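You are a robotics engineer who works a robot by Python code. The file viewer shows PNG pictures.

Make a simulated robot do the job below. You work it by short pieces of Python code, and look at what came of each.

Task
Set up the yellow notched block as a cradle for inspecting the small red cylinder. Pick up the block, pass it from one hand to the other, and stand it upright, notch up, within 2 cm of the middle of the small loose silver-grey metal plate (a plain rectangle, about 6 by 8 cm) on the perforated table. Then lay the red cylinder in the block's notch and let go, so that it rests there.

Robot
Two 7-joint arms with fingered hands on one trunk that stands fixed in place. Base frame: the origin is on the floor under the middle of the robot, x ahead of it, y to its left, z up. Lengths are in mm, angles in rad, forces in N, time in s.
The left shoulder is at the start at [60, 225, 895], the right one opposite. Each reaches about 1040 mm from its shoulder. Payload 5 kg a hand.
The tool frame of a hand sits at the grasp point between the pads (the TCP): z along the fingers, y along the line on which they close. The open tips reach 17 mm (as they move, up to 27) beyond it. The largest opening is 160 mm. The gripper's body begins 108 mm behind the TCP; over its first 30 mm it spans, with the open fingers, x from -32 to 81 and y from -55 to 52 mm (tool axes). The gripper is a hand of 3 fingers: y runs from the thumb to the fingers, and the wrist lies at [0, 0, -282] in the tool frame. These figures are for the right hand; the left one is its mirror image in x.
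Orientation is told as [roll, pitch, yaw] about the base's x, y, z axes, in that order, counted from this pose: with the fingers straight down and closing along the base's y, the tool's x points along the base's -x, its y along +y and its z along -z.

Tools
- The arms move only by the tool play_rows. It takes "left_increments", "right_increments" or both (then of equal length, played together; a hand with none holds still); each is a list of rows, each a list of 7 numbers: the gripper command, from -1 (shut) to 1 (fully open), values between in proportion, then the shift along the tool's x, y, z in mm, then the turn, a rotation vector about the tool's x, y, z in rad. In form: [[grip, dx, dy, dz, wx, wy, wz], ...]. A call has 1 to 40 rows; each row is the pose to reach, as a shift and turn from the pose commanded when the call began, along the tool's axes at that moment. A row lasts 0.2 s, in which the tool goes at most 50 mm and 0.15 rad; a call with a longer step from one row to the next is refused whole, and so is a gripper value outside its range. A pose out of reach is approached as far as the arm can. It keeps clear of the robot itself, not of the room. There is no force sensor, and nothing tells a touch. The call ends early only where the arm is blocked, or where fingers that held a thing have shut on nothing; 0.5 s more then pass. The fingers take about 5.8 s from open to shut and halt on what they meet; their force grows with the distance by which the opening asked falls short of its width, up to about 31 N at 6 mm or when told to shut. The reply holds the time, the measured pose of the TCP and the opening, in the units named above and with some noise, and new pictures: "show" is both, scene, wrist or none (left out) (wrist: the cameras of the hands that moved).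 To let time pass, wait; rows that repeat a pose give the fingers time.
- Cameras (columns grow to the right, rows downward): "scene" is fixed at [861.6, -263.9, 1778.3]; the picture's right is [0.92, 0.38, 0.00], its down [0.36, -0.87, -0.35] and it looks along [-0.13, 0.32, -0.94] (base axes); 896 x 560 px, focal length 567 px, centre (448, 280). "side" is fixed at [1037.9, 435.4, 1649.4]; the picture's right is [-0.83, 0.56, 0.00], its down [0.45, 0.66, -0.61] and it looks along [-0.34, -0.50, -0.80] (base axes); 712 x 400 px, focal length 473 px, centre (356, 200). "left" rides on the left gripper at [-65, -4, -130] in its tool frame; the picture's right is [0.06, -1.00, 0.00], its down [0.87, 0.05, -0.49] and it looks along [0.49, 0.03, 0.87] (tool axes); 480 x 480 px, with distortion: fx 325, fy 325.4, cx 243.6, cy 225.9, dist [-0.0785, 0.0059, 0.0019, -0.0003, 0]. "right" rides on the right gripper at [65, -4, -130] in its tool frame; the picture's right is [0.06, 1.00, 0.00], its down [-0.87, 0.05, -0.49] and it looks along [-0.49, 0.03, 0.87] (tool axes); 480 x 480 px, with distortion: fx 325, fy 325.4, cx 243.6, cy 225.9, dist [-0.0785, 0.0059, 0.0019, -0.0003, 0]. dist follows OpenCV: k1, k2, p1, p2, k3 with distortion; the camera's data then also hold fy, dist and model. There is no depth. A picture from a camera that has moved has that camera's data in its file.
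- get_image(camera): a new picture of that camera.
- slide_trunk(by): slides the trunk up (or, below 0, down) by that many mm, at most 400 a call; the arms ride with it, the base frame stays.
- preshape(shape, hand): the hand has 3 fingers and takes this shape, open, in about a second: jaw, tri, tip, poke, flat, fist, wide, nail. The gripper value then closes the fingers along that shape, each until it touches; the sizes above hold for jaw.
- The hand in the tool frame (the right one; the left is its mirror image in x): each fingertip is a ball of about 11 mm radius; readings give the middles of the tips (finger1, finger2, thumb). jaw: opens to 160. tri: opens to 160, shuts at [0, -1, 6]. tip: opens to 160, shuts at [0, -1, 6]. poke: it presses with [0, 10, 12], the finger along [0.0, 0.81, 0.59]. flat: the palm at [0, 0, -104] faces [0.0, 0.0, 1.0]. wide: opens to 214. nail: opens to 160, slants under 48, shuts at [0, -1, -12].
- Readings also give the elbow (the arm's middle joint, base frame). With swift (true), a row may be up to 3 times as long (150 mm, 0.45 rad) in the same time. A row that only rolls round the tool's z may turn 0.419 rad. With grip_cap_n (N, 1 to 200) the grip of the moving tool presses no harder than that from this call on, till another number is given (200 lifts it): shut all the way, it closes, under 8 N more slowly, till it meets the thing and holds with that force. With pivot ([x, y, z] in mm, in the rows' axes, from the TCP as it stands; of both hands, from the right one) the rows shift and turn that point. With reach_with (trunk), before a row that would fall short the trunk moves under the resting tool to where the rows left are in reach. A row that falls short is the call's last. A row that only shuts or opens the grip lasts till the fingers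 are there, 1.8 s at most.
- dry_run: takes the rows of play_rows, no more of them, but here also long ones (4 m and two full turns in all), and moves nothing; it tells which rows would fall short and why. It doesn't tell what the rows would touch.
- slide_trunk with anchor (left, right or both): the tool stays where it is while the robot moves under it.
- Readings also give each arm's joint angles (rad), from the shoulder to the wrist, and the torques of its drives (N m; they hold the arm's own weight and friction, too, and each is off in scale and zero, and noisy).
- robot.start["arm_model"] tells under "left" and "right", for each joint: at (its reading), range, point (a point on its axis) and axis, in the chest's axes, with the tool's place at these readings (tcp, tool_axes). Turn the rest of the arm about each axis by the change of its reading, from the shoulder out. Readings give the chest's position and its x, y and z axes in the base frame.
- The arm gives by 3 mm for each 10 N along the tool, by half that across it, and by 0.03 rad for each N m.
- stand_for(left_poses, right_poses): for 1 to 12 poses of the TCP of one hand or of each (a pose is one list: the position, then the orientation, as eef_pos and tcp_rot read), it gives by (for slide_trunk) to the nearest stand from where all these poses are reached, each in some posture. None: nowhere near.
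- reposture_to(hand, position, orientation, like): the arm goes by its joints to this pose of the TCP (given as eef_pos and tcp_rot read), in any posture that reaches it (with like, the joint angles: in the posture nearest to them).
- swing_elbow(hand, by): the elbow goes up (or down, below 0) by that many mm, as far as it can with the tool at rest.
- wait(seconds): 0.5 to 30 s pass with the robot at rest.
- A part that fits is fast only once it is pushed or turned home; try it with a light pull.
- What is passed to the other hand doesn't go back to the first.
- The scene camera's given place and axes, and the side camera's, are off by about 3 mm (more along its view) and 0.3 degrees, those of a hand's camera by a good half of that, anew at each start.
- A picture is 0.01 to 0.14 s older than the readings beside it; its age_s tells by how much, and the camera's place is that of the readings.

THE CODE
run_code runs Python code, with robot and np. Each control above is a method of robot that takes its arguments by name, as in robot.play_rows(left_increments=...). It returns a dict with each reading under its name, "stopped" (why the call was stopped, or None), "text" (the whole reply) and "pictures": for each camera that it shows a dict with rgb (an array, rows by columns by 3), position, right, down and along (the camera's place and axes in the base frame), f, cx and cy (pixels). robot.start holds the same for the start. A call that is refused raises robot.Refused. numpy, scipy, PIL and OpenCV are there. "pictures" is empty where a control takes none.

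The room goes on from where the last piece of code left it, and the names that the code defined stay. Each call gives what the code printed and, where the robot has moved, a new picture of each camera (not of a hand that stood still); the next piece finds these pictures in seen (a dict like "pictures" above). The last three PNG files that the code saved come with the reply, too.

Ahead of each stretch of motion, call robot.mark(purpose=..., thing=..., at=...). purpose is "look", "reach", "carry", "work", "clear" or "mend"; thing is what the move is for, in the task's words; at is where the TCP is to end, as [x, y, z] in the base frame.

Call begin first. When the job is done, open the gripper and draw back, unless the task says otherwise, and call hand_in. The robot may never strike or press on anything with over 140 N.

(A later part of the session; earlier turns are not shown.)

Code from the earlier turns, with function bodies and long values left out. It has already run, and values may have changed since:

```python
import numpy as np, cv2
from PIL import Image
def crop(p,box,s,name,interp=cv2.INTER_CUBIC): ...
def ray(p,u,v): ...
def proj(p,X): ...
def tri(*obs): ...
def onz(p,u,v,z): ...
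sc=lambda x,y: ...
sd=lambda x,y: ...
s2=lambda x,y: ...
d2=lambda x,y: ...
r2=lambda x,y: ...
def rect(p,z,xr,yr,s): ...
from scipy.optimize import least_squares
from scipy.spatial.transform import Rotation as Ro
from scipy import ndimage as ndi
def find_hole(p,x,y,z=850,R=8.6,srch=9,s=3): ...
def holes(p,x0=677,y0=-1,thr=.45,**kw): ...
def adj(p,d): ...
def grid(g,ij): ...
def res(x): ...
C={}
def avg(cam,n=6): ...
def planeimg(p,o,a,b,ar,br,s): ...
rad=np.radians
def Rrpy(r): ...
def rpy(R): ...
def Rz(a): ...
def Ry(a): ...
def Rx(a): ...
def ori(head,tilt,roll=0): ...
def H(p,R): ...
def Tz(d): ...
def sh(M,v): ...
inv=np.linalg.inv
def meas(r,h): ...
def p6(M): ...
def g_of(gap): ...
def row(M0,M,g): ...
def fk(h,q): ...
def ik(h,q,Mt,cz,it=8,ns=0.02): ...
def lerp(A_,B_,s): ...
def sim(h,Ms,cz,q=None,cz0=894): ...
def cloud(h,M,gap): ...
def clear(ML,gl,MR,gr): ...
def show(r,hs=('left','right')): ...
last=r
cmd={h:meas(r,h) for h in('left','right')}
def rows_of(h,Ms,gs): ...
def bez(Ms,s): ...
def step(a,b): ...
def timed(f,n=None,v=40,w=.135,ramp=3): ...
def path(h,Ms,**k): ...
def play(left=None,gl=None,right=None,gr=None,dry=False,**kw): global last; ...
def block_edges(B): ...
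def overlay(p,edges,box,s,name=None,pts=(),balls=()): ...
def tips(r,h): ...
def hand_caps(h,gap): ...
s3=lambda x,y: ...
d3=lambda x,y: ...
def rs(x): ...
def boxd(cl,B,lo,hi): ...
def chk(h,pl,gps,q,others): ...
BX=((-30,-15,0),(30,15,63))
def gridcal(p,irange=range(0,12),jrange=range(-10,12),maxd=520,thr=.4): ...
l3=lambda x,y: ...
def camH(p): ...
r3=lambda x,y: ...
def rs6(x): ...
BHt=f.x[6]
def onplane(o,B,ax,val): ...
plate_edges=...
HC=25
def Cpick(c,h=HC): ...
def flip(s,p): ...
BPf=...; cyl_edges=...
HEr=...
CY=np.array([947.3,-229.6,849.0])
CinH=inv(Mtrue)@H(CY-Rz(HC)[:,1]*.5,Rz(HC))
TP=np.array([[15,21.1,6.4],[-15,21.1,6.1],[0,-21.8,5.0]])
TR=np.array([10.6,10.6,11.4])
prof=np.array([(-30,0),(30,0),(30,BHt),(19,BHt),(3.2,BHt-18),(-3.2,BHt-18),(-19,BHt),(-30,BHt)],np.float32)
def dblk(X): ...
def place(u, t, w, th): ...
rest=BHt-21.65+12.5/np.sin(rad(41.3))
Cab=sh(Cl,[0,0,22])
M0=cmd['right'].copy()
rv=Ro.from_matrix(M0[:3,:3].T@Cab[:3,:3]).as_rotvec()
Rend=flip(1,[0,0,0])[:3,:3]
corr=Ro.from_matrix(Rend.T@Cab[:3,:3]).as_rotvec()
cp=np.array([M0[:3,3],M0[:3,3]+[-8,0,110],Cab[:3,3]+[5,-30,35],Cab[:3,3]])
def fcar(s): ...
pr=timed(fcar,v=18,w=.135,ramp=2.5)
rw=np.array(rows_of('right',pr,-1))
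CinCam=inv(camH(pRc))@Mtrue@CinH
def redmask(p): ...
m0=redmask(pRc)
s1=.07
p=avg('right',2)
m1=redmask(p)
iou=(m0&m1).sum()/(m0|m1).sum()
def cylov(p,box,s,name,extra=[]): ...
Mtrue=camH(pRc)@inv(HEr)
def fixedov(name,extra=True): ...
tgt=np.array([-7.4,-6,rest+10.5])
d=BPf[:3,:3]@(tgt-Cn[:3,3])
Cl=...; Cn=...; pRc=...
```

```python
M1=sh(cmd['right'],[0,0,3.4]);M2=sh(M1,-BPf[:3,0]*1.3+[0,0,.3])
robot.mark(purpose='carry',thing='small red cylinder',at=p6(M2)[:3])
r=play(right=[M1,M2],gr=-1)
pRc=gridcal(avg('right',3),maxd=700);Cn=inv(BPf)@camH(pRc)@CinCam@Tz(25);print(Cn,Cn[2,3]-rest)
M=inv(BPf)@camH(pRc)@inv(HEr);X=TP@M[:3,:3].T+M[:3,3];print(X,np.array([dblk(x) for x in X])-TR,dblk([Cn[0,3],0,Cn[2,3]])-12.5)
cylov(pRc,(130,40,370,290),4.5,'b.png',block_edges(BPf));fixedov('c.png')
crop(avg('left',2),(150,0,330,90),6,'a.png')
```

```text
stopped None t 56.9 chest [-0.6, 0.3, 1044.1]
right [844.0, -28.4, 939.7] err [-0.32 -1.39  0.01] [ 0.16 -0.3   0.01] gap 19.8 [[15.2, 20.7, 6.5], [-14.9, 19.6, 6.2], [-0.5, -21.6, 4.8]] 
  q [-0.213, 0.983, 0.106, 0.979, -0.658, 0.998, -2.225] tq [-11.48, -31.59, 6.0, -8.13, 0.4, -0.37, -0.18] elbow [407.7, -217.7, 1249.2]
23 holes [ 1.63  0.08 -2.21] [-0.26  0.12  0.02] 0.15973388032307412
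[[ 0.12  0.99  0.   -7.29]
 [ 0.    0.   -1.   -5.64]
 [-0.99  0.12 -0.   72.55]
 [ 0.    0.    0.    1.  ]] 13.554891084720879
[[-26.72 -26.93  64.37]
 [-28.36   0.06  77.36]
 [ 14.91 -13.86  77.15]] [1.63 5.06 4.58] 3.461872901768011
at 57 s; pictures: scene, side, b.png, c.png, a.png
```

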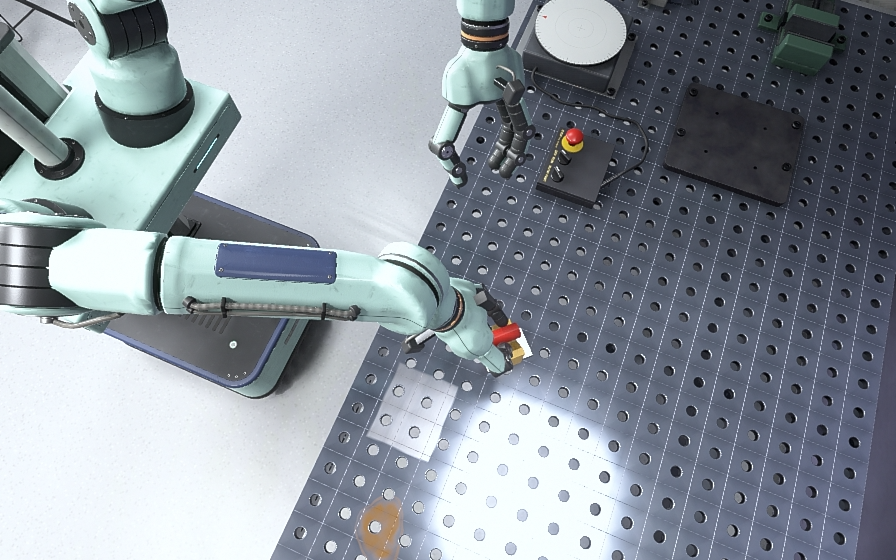

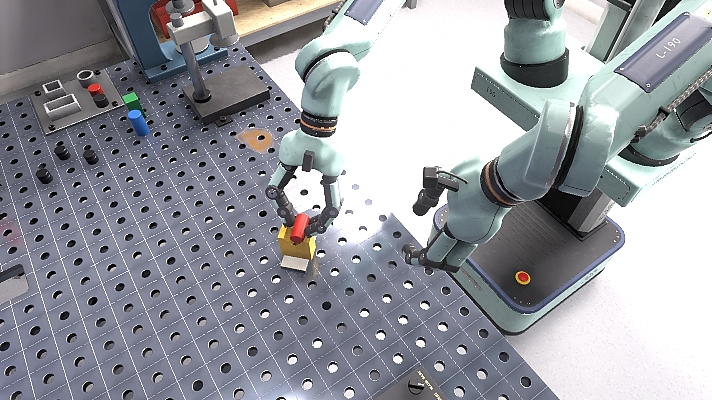

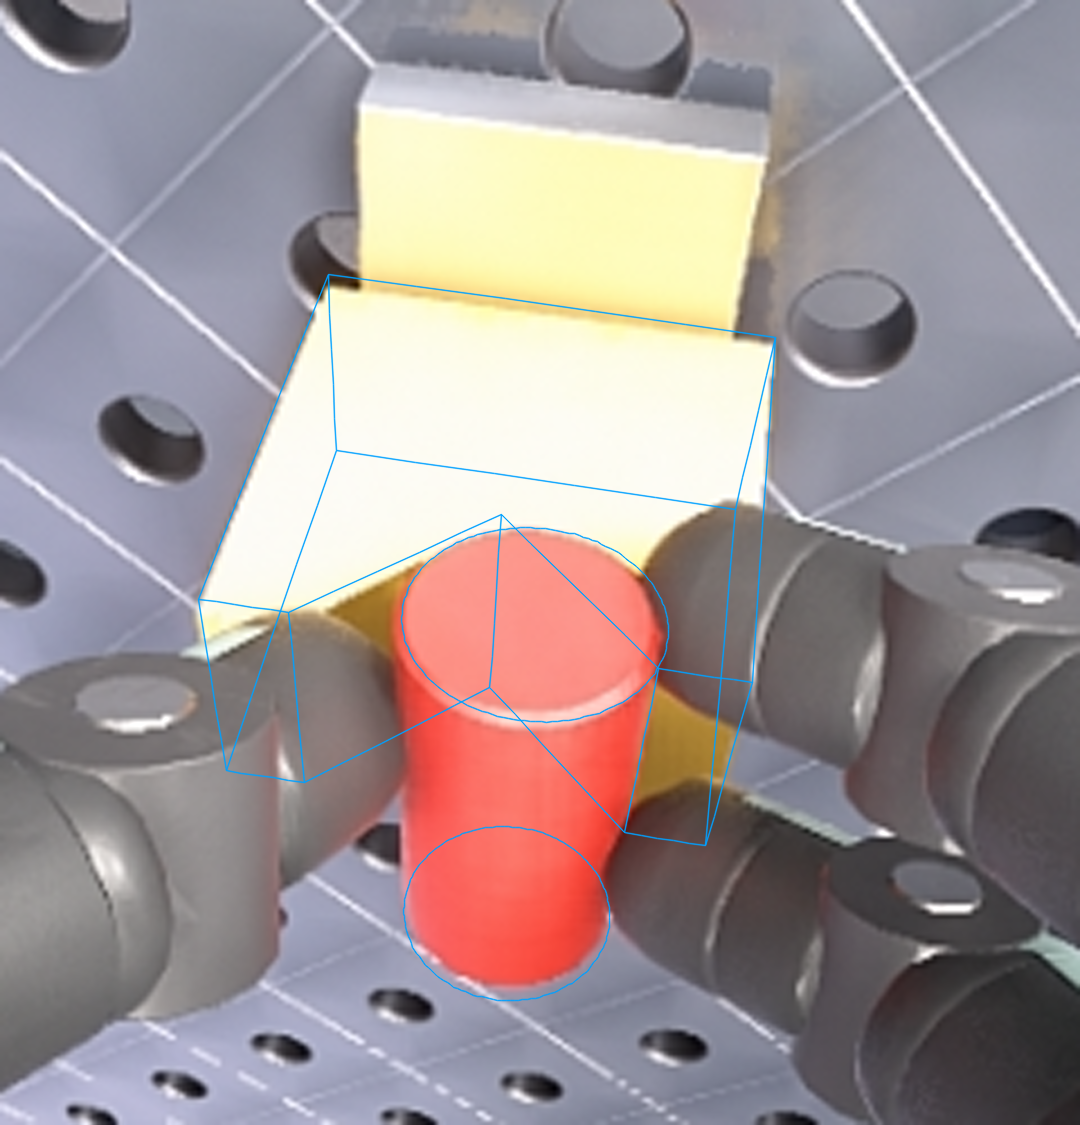

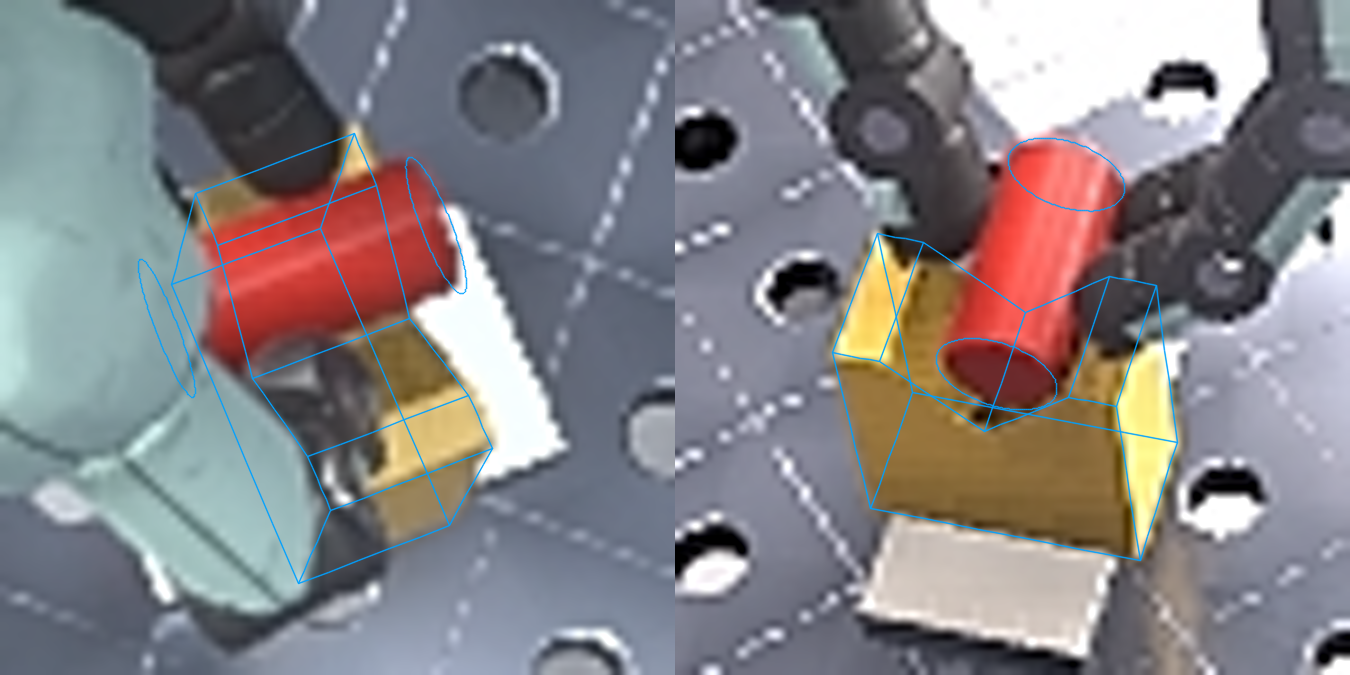

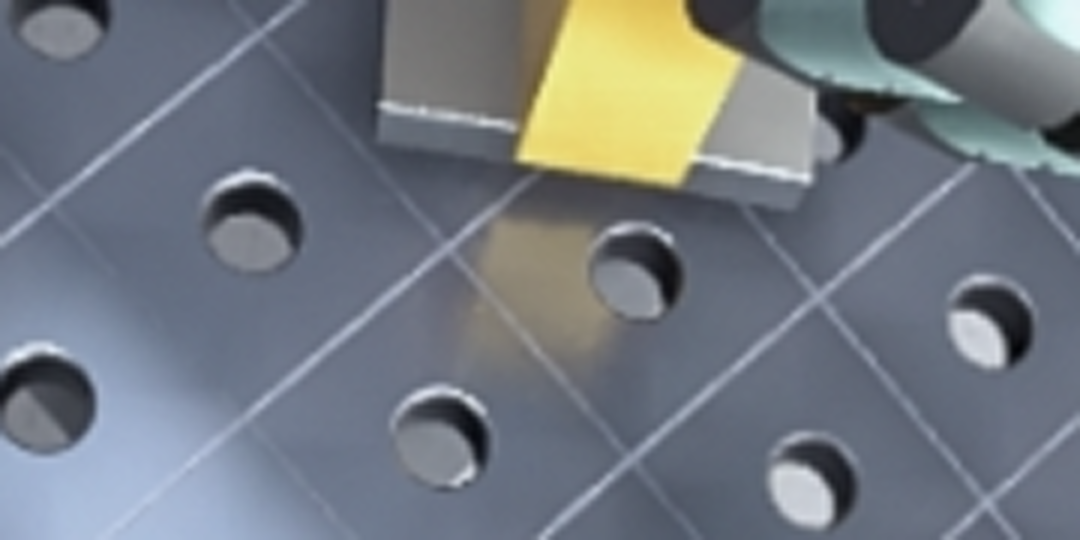

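```python
M2=sh(cmd['right'],BPf[:3,0]*1.0+[0,0,2.3])
r=play(right=[M2],gr=-1)
pRc=gridcal(avg('right',3),maxd=700);Cn=inv(BPf)@camH(pRc)@CinCam@Tz(25);print(Cn,Cn[2,3]-rest)
cylov(pRc,(130,40,370,290),4.5,'b.png',block_edges(BPf));fixedov('c.png')
crop(avg('left',2),(150,0,330,90),6,'a.png')
```

```text
stopped None t 57.4 chest [-0.6, 0.3, 1044.1]
right [842.6, -27.7, 942.0] err [ 0.04  1.06 -0.49] [ 0.05 -0.3   0.01] gap 19.8 [[15.2, 20.7, 6.5], [-14.9, 19.6, 6.2], [-0.5, -21.6, 4.8]] 
  q [-0.215, 0.983, 0.106, 0.974, -0.658, 1.005, -2.229] tq [-11.61, -33.07, 5.78, -8.78, 0.34, -0.45, -0.13] elbow [407.7, -217.7, 1249.2]
33 holes [ 1.97  0.75 -0.93] [-0.26  0.18 -0.05] 0.131542441160434
[[ 0.12  0.99  0.   -7.69]
 [ 0.    0.   -1.   -5.16]
 [-0.99  0.12 -0.   74.02]
 [ 0.    0.    0.    1.  ]] 15.034220859561472
at 57 s; pictures: scene, side, b.png, c.png, a.png
```

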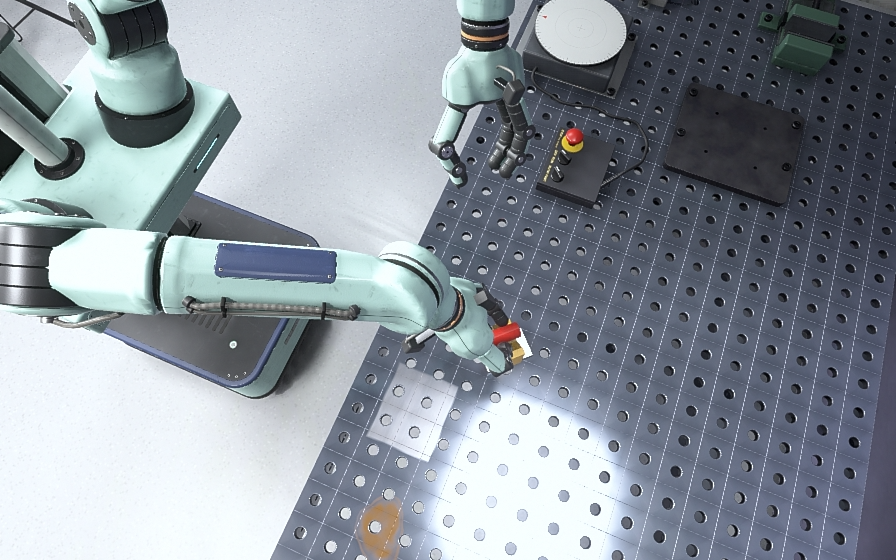

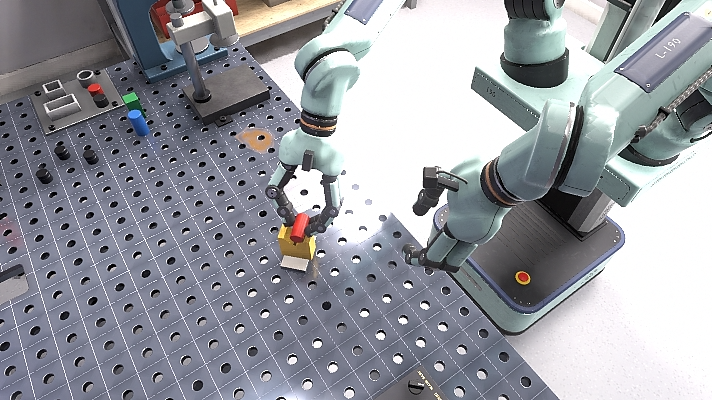

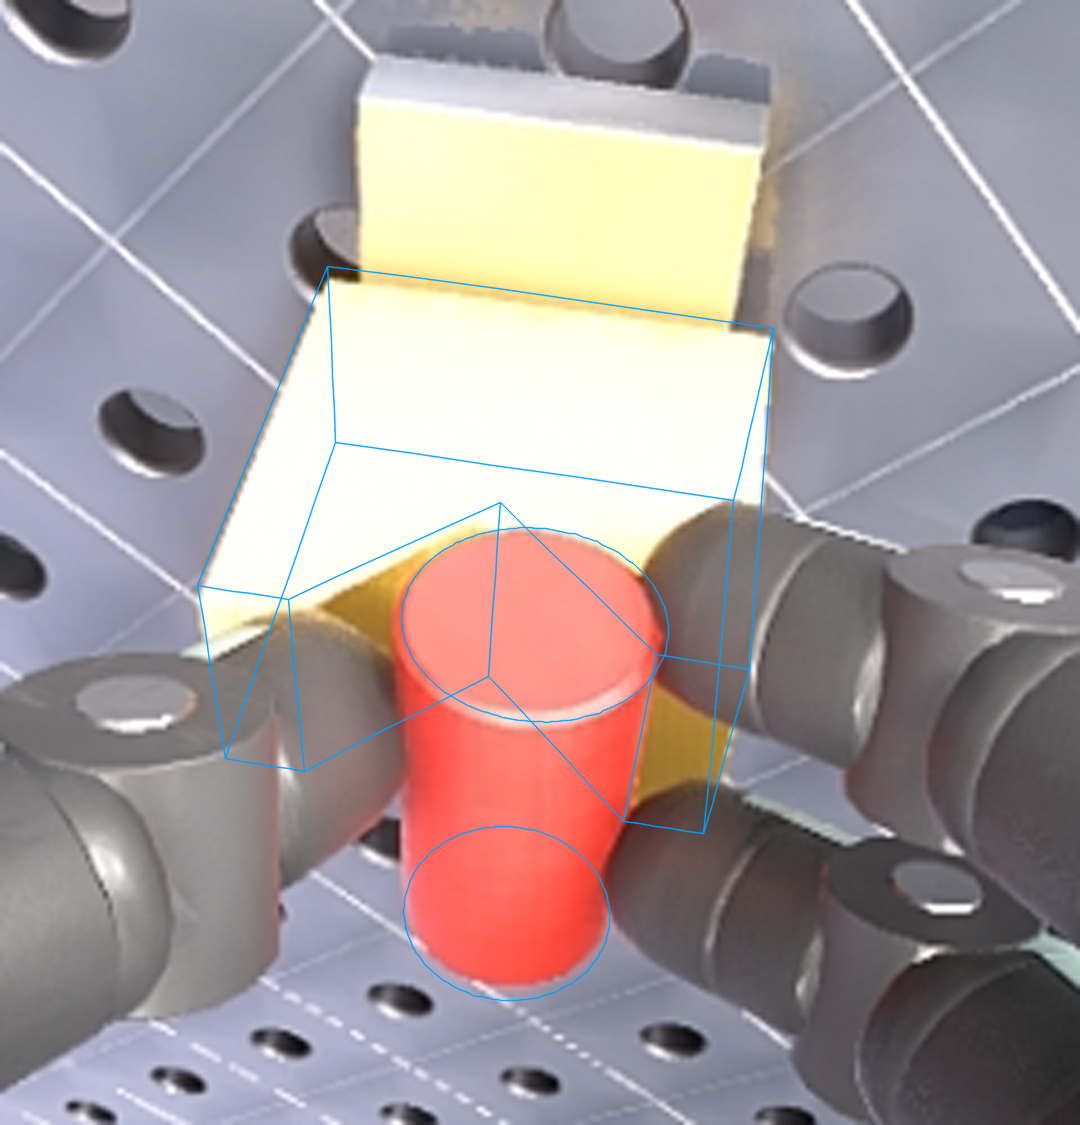

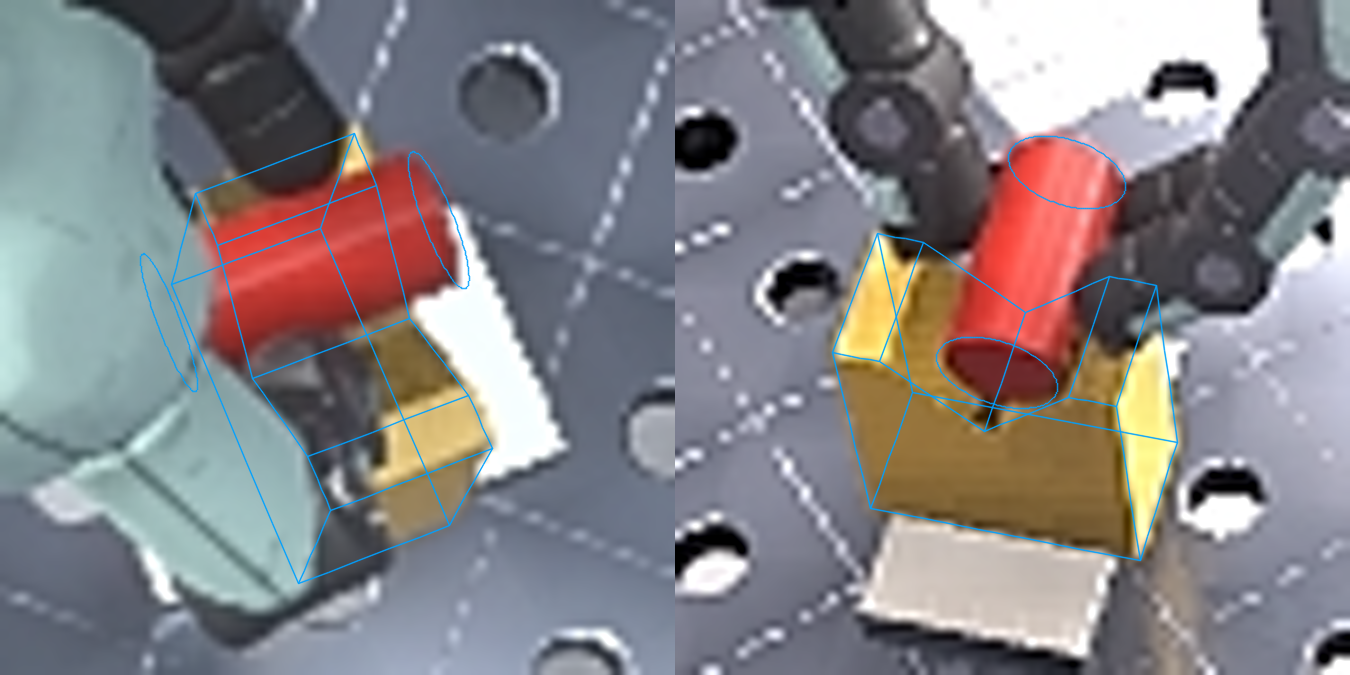

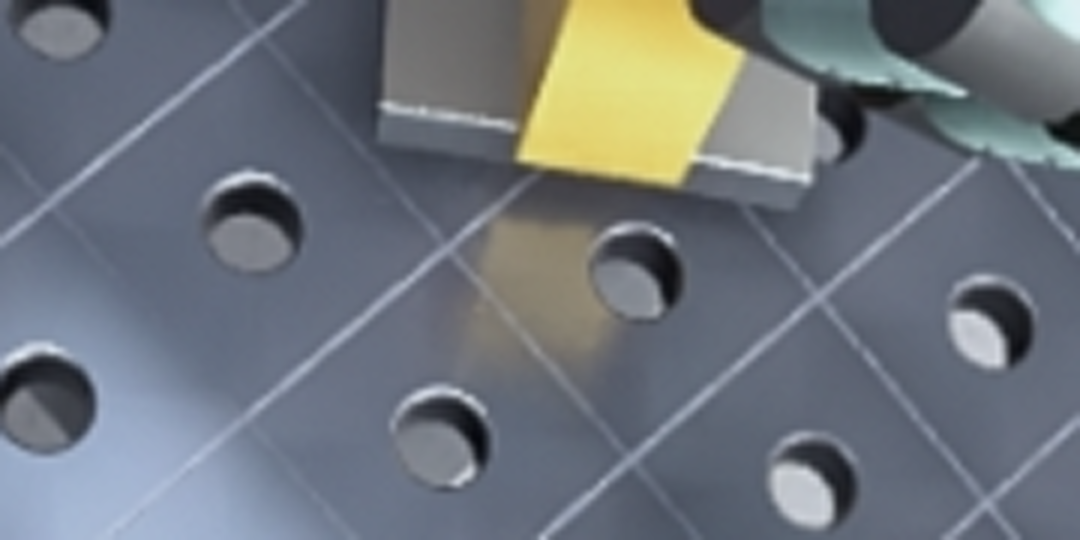

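```python
robot.mark(purpose='clear',thing='small red cylinder',at=p6(cmd['right'])[:3])
r=play(right=[cmd['right']],gr=g_of(32))
pRc=gridcal(avg('right',3),maxd=700)
ce=cyl_edges((BPf@[0,19.5,rest,1])[:3],-BPf[:3,1],12.5)
overlay(pRc,ce+block_edges(BPf),(130,40,370,290),4.5,'b.png');fixedov('c.png',ce)
```

```text
stopped None t 59.0 chest [-0.5, 0.3, 1044.1]
right [842.7, -28.0, 942.2] err [ 0.09  0.75 -0.69] [ 0.07 -0.28  0.16] gap 31.9 [[15.0, 27.3, 6.6], [-14.7, 25.8, 5.5], [0.2, -28.0, 5.2]] 
  q [-0.213, 0.981, 0.106, 0.974, -0.658, 1.005, -2.229] tq [-11.78, -32.83, 5.61, -8.08, 0.28, -0.54, -0.12] elbow [404.8, -215.6, 1249.0]
37 holes [ 1.93  0.69 -0.91] [-0.24  0.17 -0.03] 0.12046559072572904
at 59 s; pictures: scene, right, side, b.png, c.png
```

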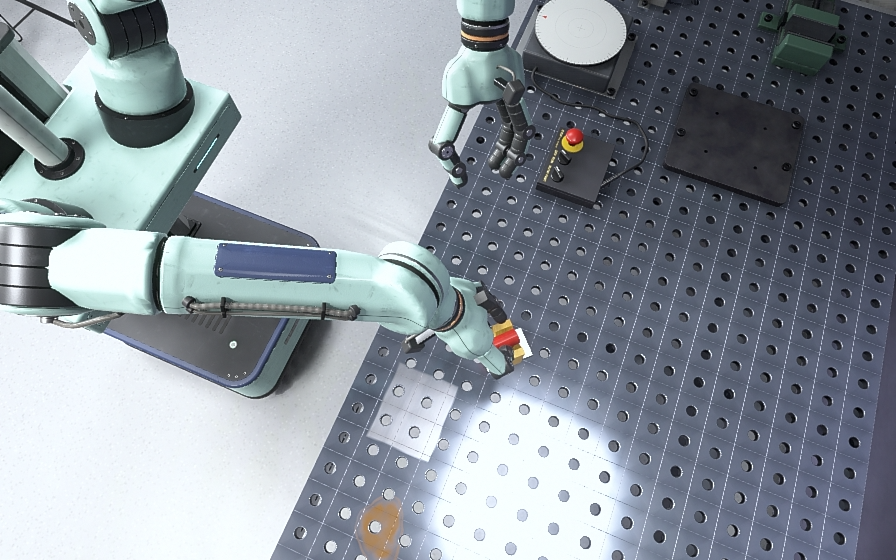

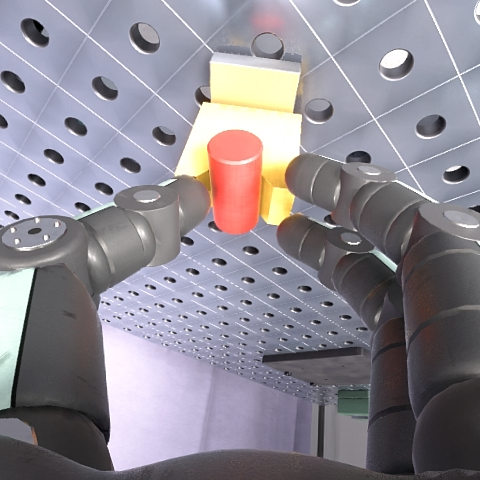

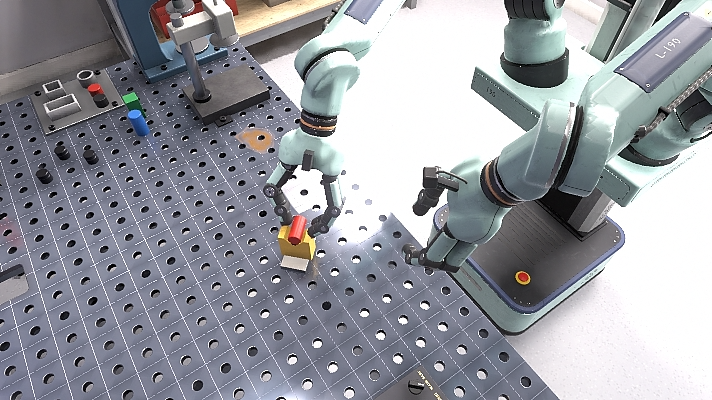

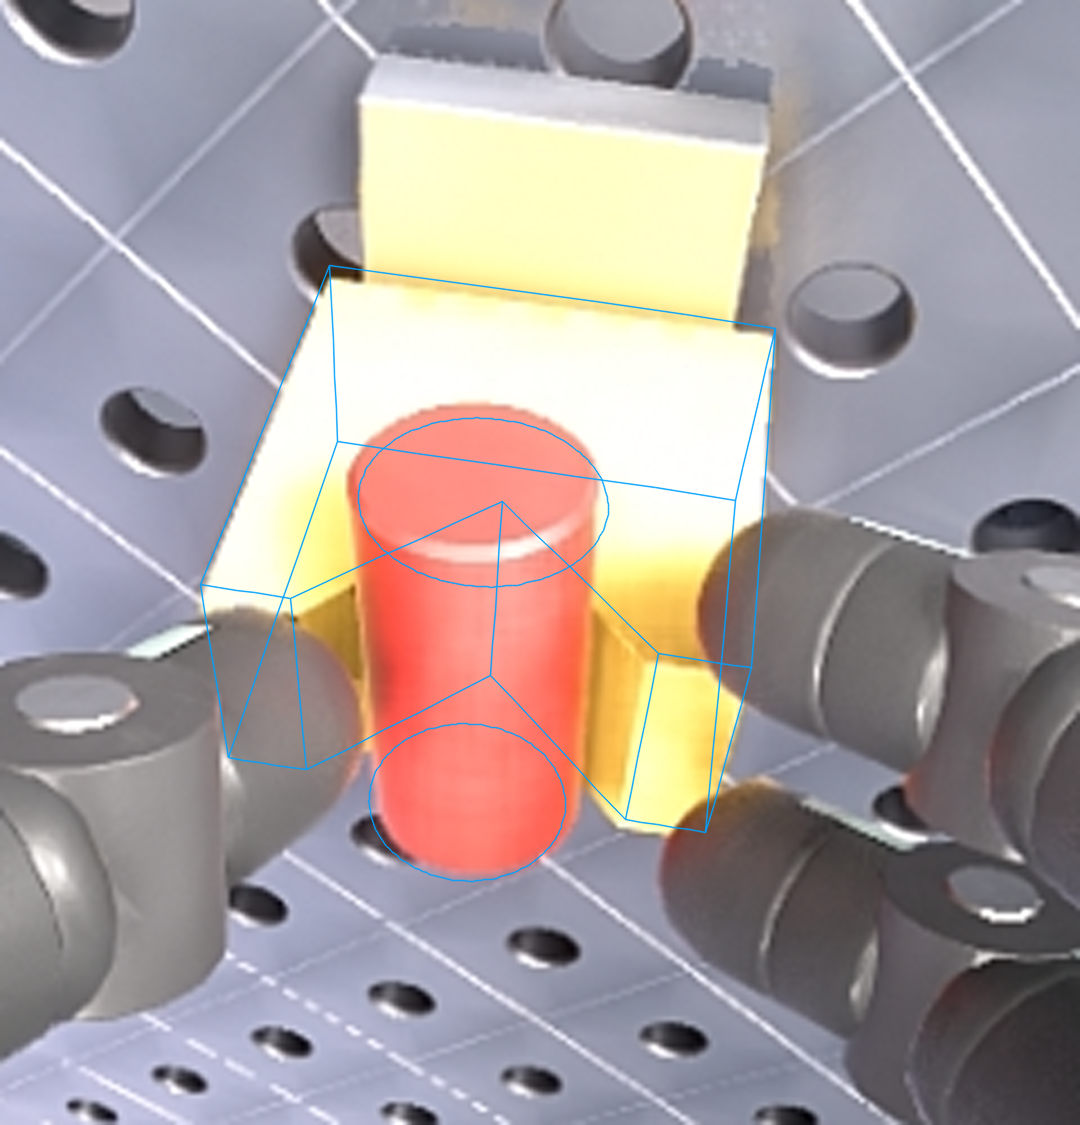

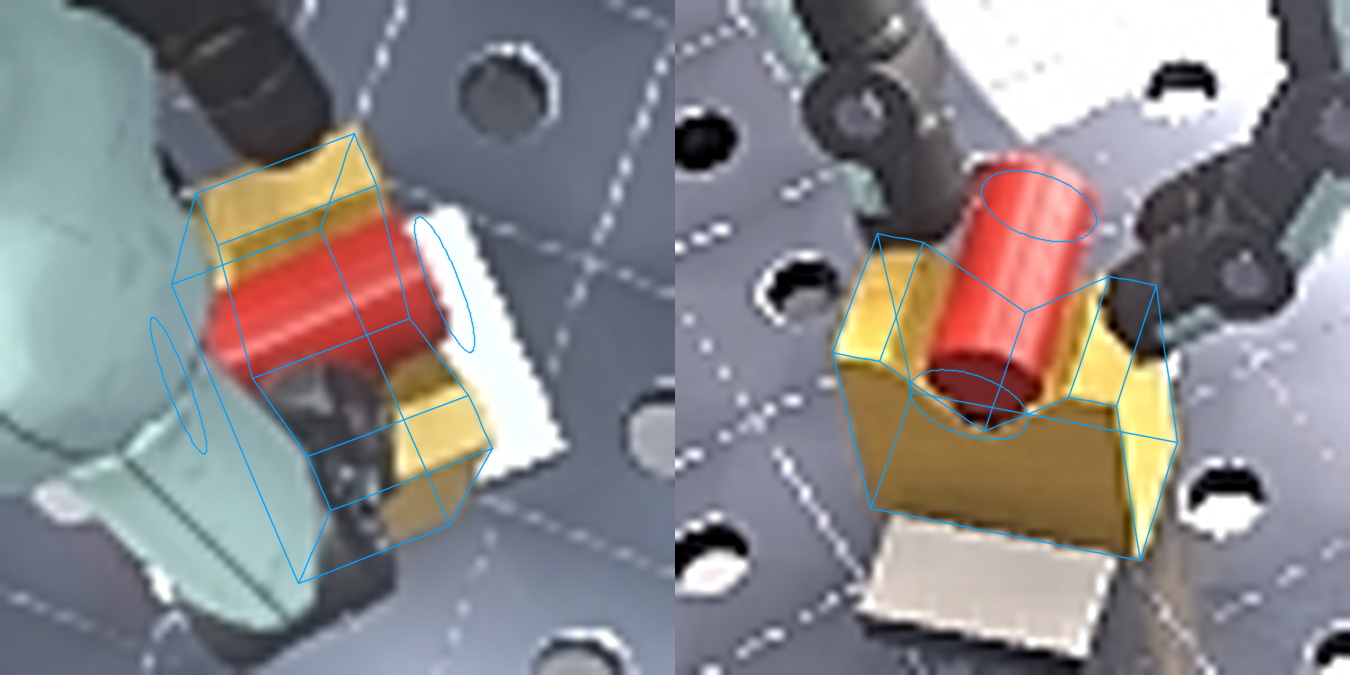

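```python
A={k:adj(avg(k,4),C[k]) for k in('scene','side')}
r4=lambda x,y:(pRc,130+x/4.5-.5,40+y/4.5-.5)
s4=lambda x,y:(A['scene'],470+x/9-.5,305+y/9-.5)
d4=lambda x,y:(A['side'],260+(x-675)/9-.5,198+y/9-.5)
obs=[(r4(326,280),(30,-15,0)),(r4(774,336),(-30,-15,0)),(r4(715,836),(-30,15,1)),(r4(201,604),(30,-15,1)),(s4(356,124),(-30,15,1)),(d4(836,356),(30,15,1))]
def rsb(x):
    B=BPf@H([x[0],x[1],0],Rz(x[2]))
    return np.concatenate([proj(o[0],(B@[X[0],X[1],X[2]*BHt,1])[:3])[0]-o[1:] for o,X in obs])
f=least_squares(rsb,[0,0,0]);print(f.x,f.fun)
Bf=BPf@H([f.x[0],f.x[1],0],Rz(f.x[2]))
def silh(p,c,a,box,s=6,R=12.4,L=49.6):
    pts=np.array([e[0] for e in cyl_edges(c-a*L/2,a,R,L)]);uv=(proj(p,pts)+.5-box[:2])*s-.5
    m=np.zeros(((box[3]-box[1])*s,(box[2]-box[0])*s),np.uint8);cv2.fillConvexPoly(m,cv2.convexHull((uv*16).astype(np.int32)),1,shift=4);return m>0
def rm(p,box,s=6):
    a=cv2.resize(np.ascontiguousarray(p['rgb'][box[1]:box[3],box[0]:box[2]]),None,fx=s,fy=s,interpolation=cv2.INTER_CUBIC).astype(int)
    m=(a[...,0]-a[...,1]>45)&(a[...,0]-a[...,1]>1.3*(a[...,1]-a[...,2]))
    return ndi.binary_fill_holes(ndi.binary_closing(m,iterations=6))
views=[(pRc,np.array([190,115,285,245])),(A['side'],np.array([275,205,320,255]))]
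ms=[rm(p,b) for p,b in views]
def cpose(x):
    return (Bf@[x[0],x[1],rest+x[2],1])[:3],Bf[:3,:3]@Rz(x[3])@Rx(x[4])@np.array([0,1.,0])
def cost(x):
    c,a=cpose(x);return sum(1-(silh(p,c,a,b)&m).sum()/(silh(p,c,a,b)|m).sum() for (p,b),m in zip(views,ms))
from scipy.optimize import minimize
x0=np.array([0,-10,0,0,0.]);o=minimize(cost,x0,method='Nelder-Mead',options=dict(initial_simplex=np.vstack([x0,x0+1.5*np.eye(5)]),maxfev=500));print(o.x,o.fun)
c,a=cpose(o.x);ce=cyl_edges(c-25*a,a,12.5)
overlay(pRc,ce+block_edges(Bf),(130,40,370,290),4.5,'b.png')
Image.fromarray(np.hstack([overlay(A['scene'],ce+block_edges(Bf),(470,305,545,380),9),overlay(A['side'],ce+block_edges(Bf),(260,198,335,273),9)])).save('c.png')
M=inv(Bf)@camH(pRc)@inv(HEr);print(np.array(r['right_fingertips'])@M[:3,:3].T+M[:3,3])
```

```text
[-0.37  1.66  1.83] [ 0.89  0.55 -0.19 -0.8  -0.74  0.19  0.38 -0.44 -0.02  0.48 -0.41  0.9 ]
[ -0.23 -10.64   1.93   0.98   1.52] 0.10311387772488256
[[-33.53 -27.09  65.25]
 [-32.91  -0.69  78.96]
 [ 20.81 -15.87  79.41]]
at 59 s; pictures: b.png, c.png
```

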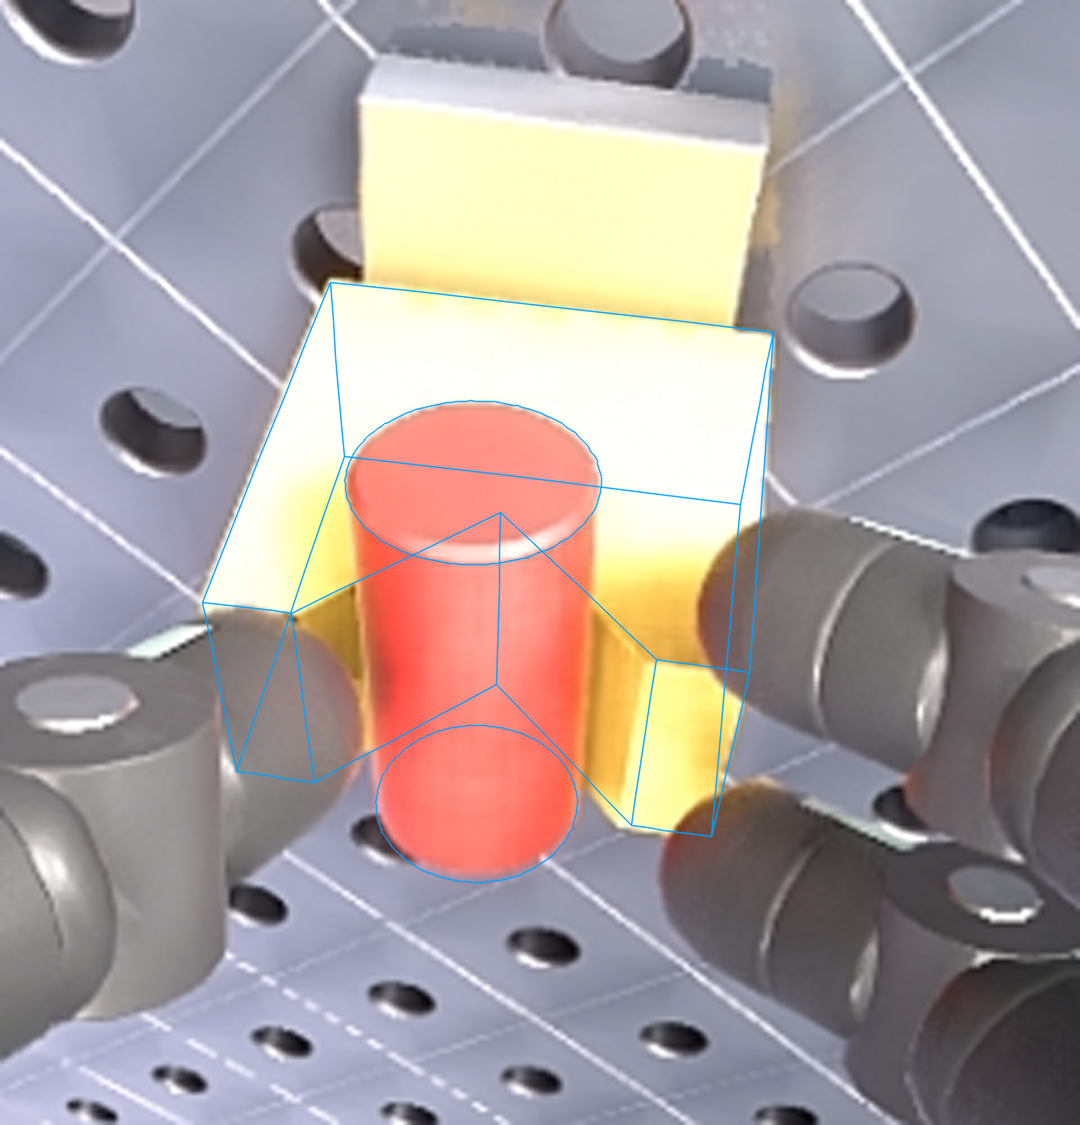

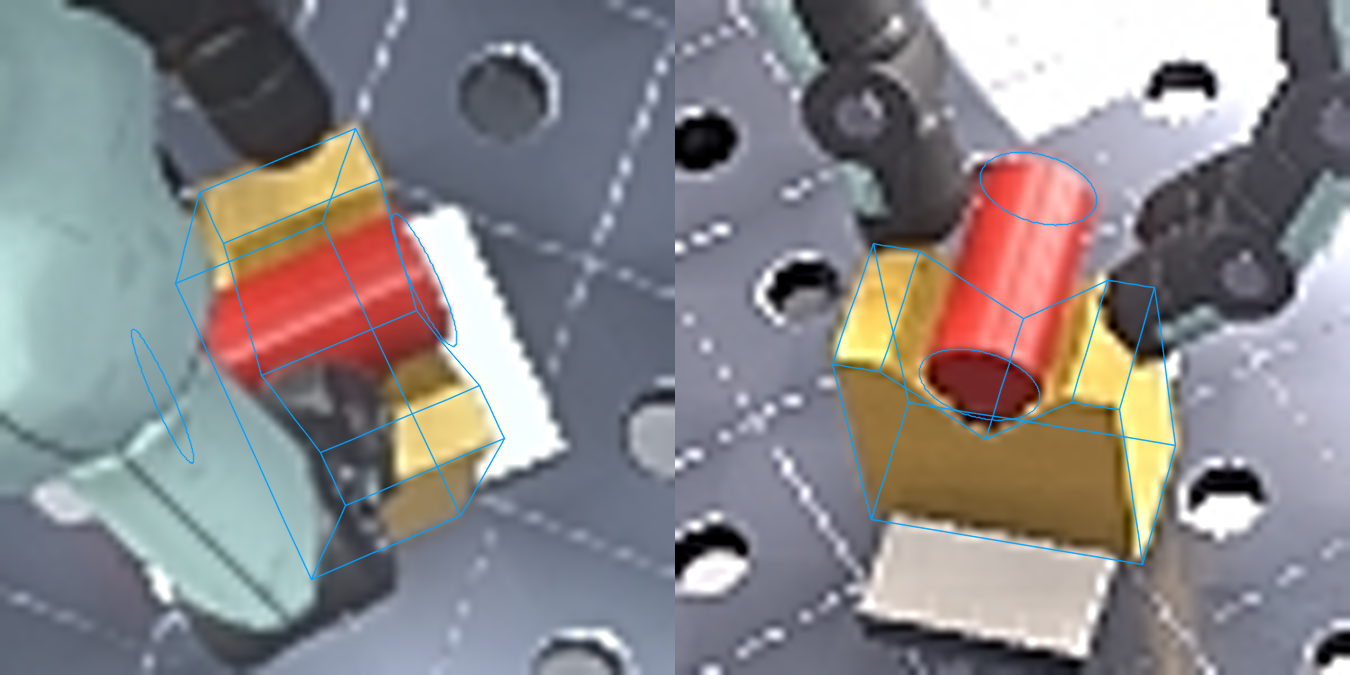

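```python
th0=(np.array(r['right_fingertips'])@M[:3,:3].T+M[:3,3])
cps=np.array([th0[2],[25,-62,84],[0,-65,64],[0,-54,64]])
def cb(s): return (1-s)**3*cps[0]+3*(1-s)**2*s*cps[1]+3*(1-s)*s*s*cps[2]+s**3*cps[3]
def dcyl(X): return np.hypot(max(0,np.hypot(X[0],X[2]-60.7)-12.5),max(0,abs(X[1]+10.6)-25))
for s in np.linspace(0,1,11):
    X=th0+cb(s)-th0[2]
    nl=X+[0,13.5,-7.6];nl2=X+[0,-3,-15.3]
    print(cb(s).round(1),np.array([min(dblk(x),dcyl(x)) for x in X])-TR,np.array([min(dblk(x),dcyl(x),dblk(y),dcyl(y)) for x,y in zip(nl,nl2)]))
M0=cmd['right'].copy()
pr=timed(lambda s:sh(M0,Bf[:3,:3]@(cb(s)-th0[2])),v=10,ramp=2)
Mend=sh(pr[-1],Bf[:3,1]*15)
robot.mark(purpose='mend',thing='small red cylinder',at=p6(Mend)[:3])
r=play(right=pr,gr=g_of(32))
pRc=gridcal(avg('right',3),maxd=700)
M=inv(Bf)@camH(pRc)@inv(HEr);th1=np.array(r['right_fingertips'])@M[:3,:3].T+M[:3,3];print(th1)
overlay(pRc,ce+block_edges(Bf),(90,70,330,320),4.5,'b.png');BPf=Bf;fixedov('c.png',ce)
```

```text
[ 20.8 -15.9  79.4] [2.49 6.9  4.08] [3.53 3.51 4.56]
[ 21.2 -28.4  80.1] [10.8   7.51  4.87] [11.59  3.84  9.13]
[ 20.3 -38.6  79.6] [15.52  9.06  4.08] [21.71 10.41 10.05]
[ 18.2 -46.5  78.1] [21.93 12.91  5.32] [25.45 10.43  8.14]
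[ 15.3 -52.4  76. ] [28.   16.88  7.7 ] [30.72 13.62  5.66]
[ 12.  -56.4  73.4] [33.17 20.23  9.95] [35.93 17.67  7.28]
[  8.5 -58.6  70.7] [37.3  22.76 11.63] [40.49 21.32  9.52]
[  5.3 -59.3  68.2] [40.3  24.42 12.33] [44.15 24.18 10.23]
[  2.6 -58.7  66. ] [42.11 25.11 11.69] [46.7  25.94  9.59]
[  0.7 -56.9  64.6] [42.59 24.72  9.85] [46.1  26.53  7.75]
[  0. -54.  64.] [41.54 23.07  7.  ] [44.06 25.87  4.9 ]
stopped None t 61.2 chest [-0.6, 0.3, 1044.1]
right [801.9, -40.4, 926.7] err [-0.37  0.15 -0.3 ] [ 0.05 -0.36  0.01] gap 32.4 [[15.0, 27.3, 6.6], [-14.7, 25.8, 5.5], [0.2, -28.0, 5.2]] 
  q [-0.199, 0.86, 0.099, 1.248, -0.646, 0.831, -2.112] tq [-10.58, -30.35, 6.34, -7.86, 0.25, -0.65, -0.15] elbow [382.4, -239.2, 1284.9]
44 holes [ 2.74  0.72 -0.73] [-0.25  0.04 -0.02] 0.20168454068428332
[[-54.58 -64.57  49.85]
 [-53.96 -38.17  63.57]
 [ -0.25 -53.41  64.1 ]]
at 61 s; pictures: scene, right, side, b.png, c.png
```

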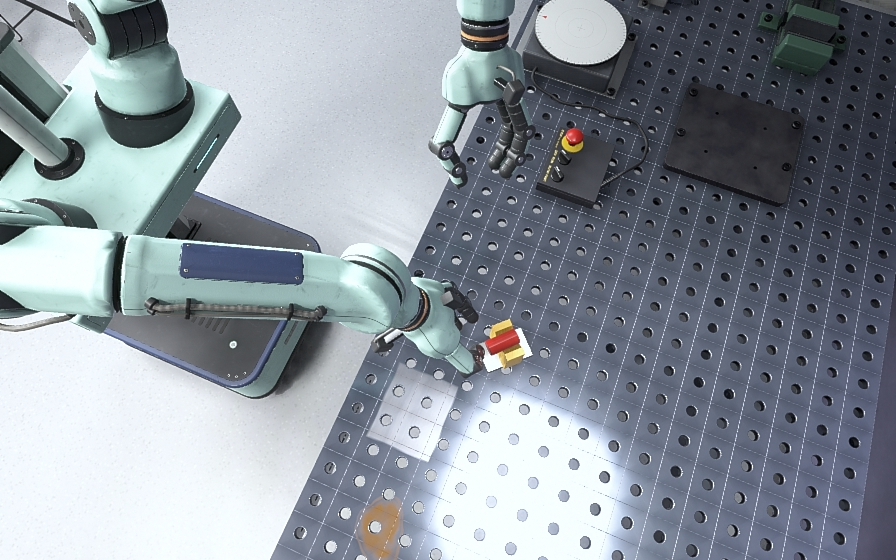

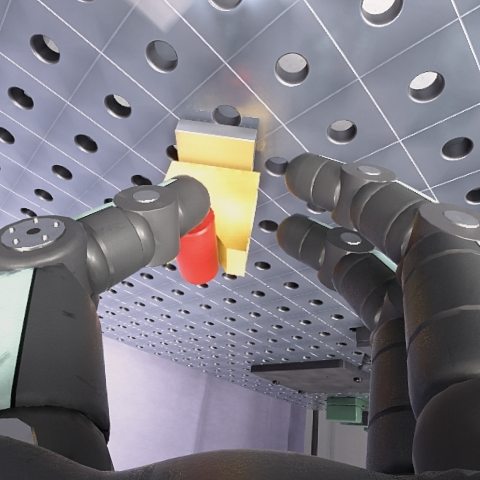

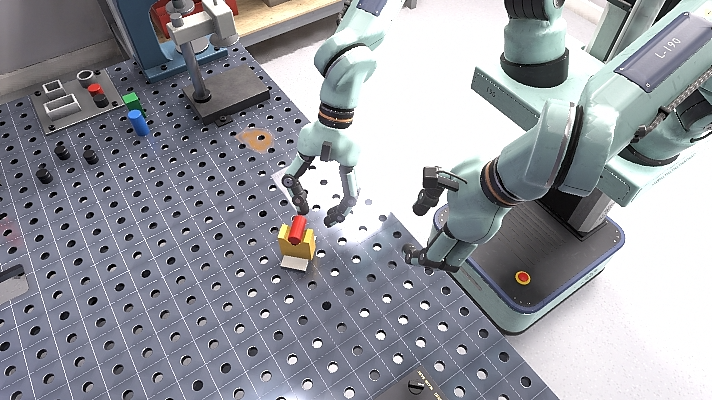

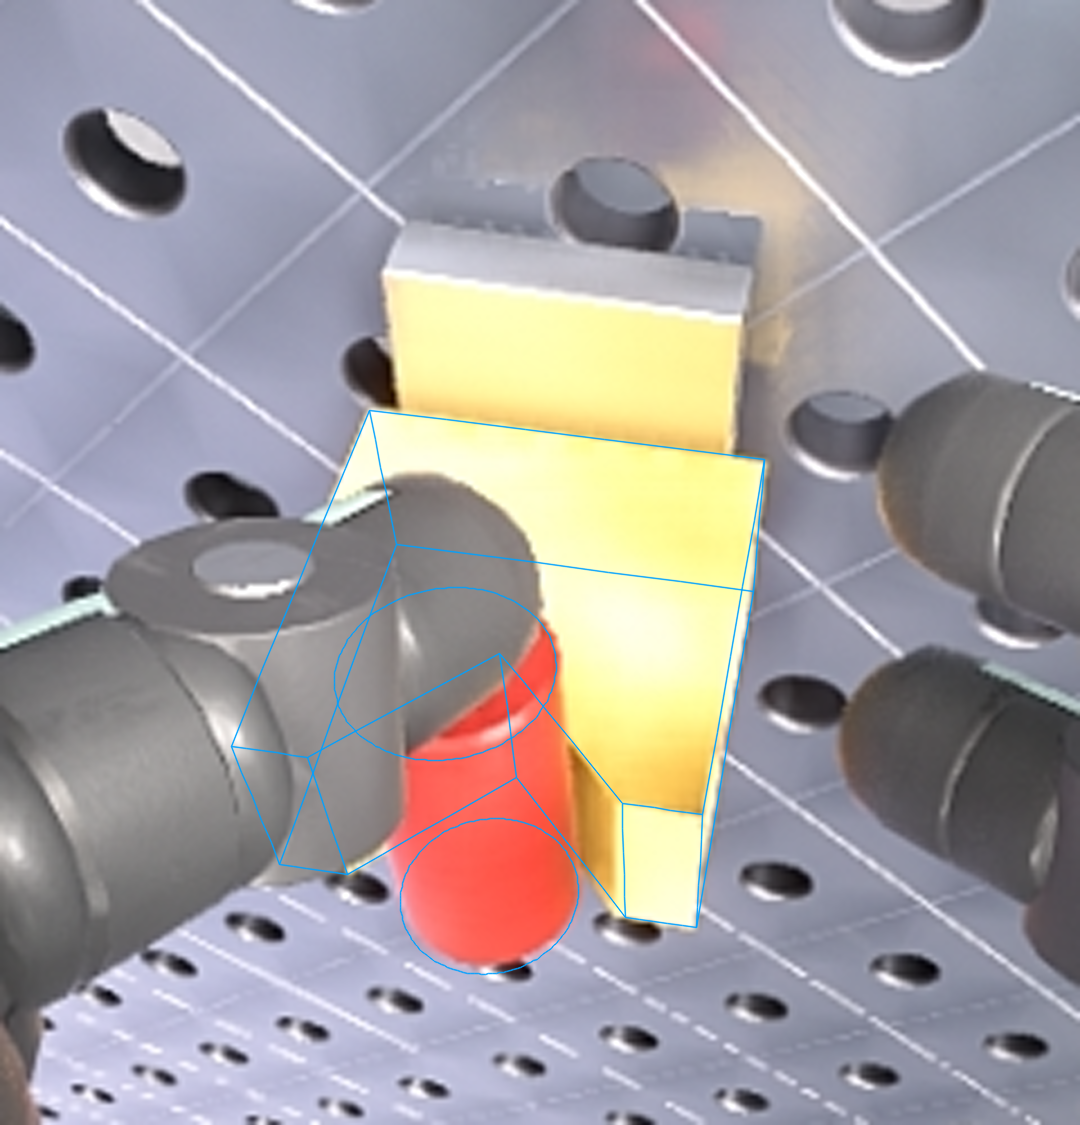

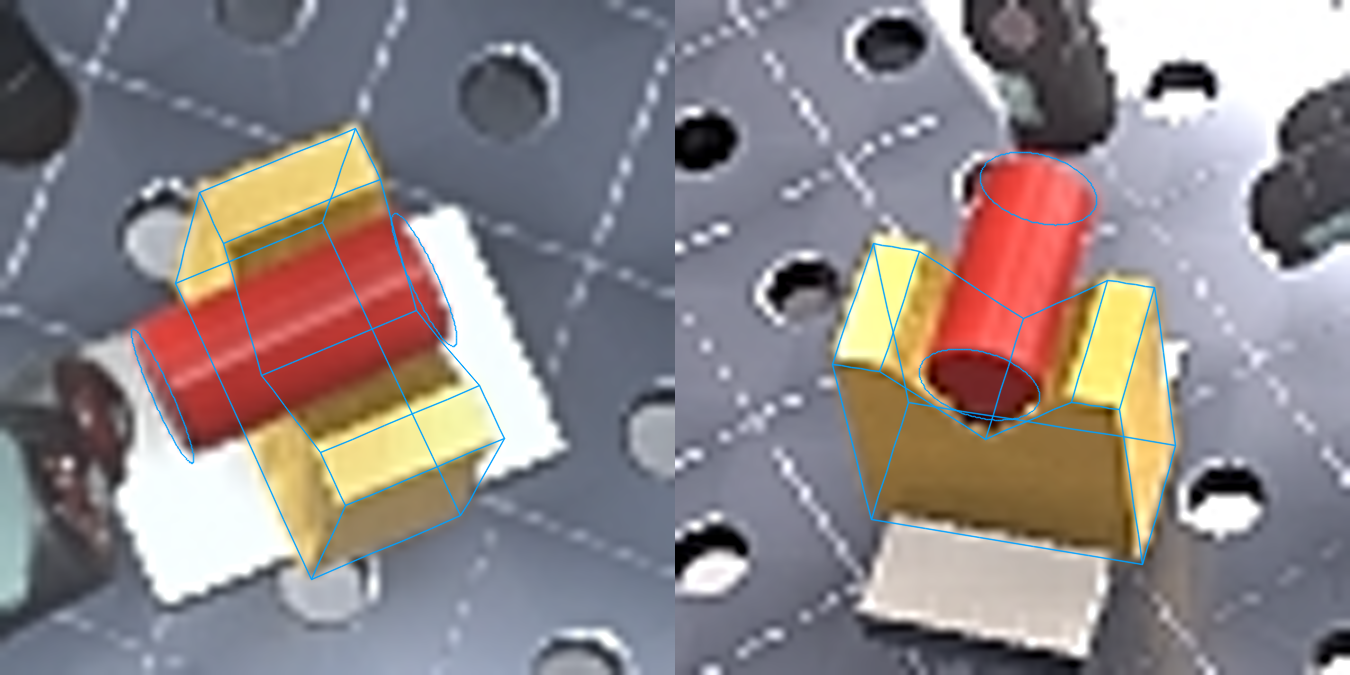

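```python
Mend=sh(cmd['right'],Bf[:3,:3]@[-1,15,0])
robot.mark(purpose='mend',thing='small red cylinder',at=p6(Mend)[:3])
r=play(right=path('right',[Mend],v=3,ramp=1.5),gr=g_of(32))
pRc=gridcal(avg('right',3),maxd=700)
M=inv(Bf)@camH(pRc)@inv(HEr);th1=np.array(r['right_fingertips'])@M[:3,:3].T+M[:3,3];print(th1)
ce0=cyl_edges((Bf@[0,-25,60,1])[:3],Bf[:3,1],12.5)
overlay(pRc,ce0+block_edges(Bf),(90,70,330,320),4.5,'b.png');fixedov('c.png',ce0)
```

```text
stopped None t 62.8 chest [-0.5, 0.4, 1044.1]
right [812.6, -29.6, 927.8] err [-0.99 -0.94 -1.08] [ 0.02 -0.3   0.06] gap 32.4 [[15.0, 27.3, 6.6], [-14.7, 25.8, 5.5], [0.2, -28.0, 5.2]] 
  q [-0.211, 0.899, 0.101, 1.183, -0.651, 0.866, -2.124] tq [-11.18, -31.6, 5.86, -7.68, 0.23, -0.63, -0.05] elbow [393.1, -227.8, 1275.3]
28 holes [ 2.91  0.84 -0.91] [-0.32  0.17 -0.03] 0.15670228143446252
[[-54.59 -50.26  49.78]
 [-53.96 -23.86  63.5 ]
 [ -0.25 -39.07  63.96]]
at 63 s; pictures: scene, right, side, b.png, c.png
```

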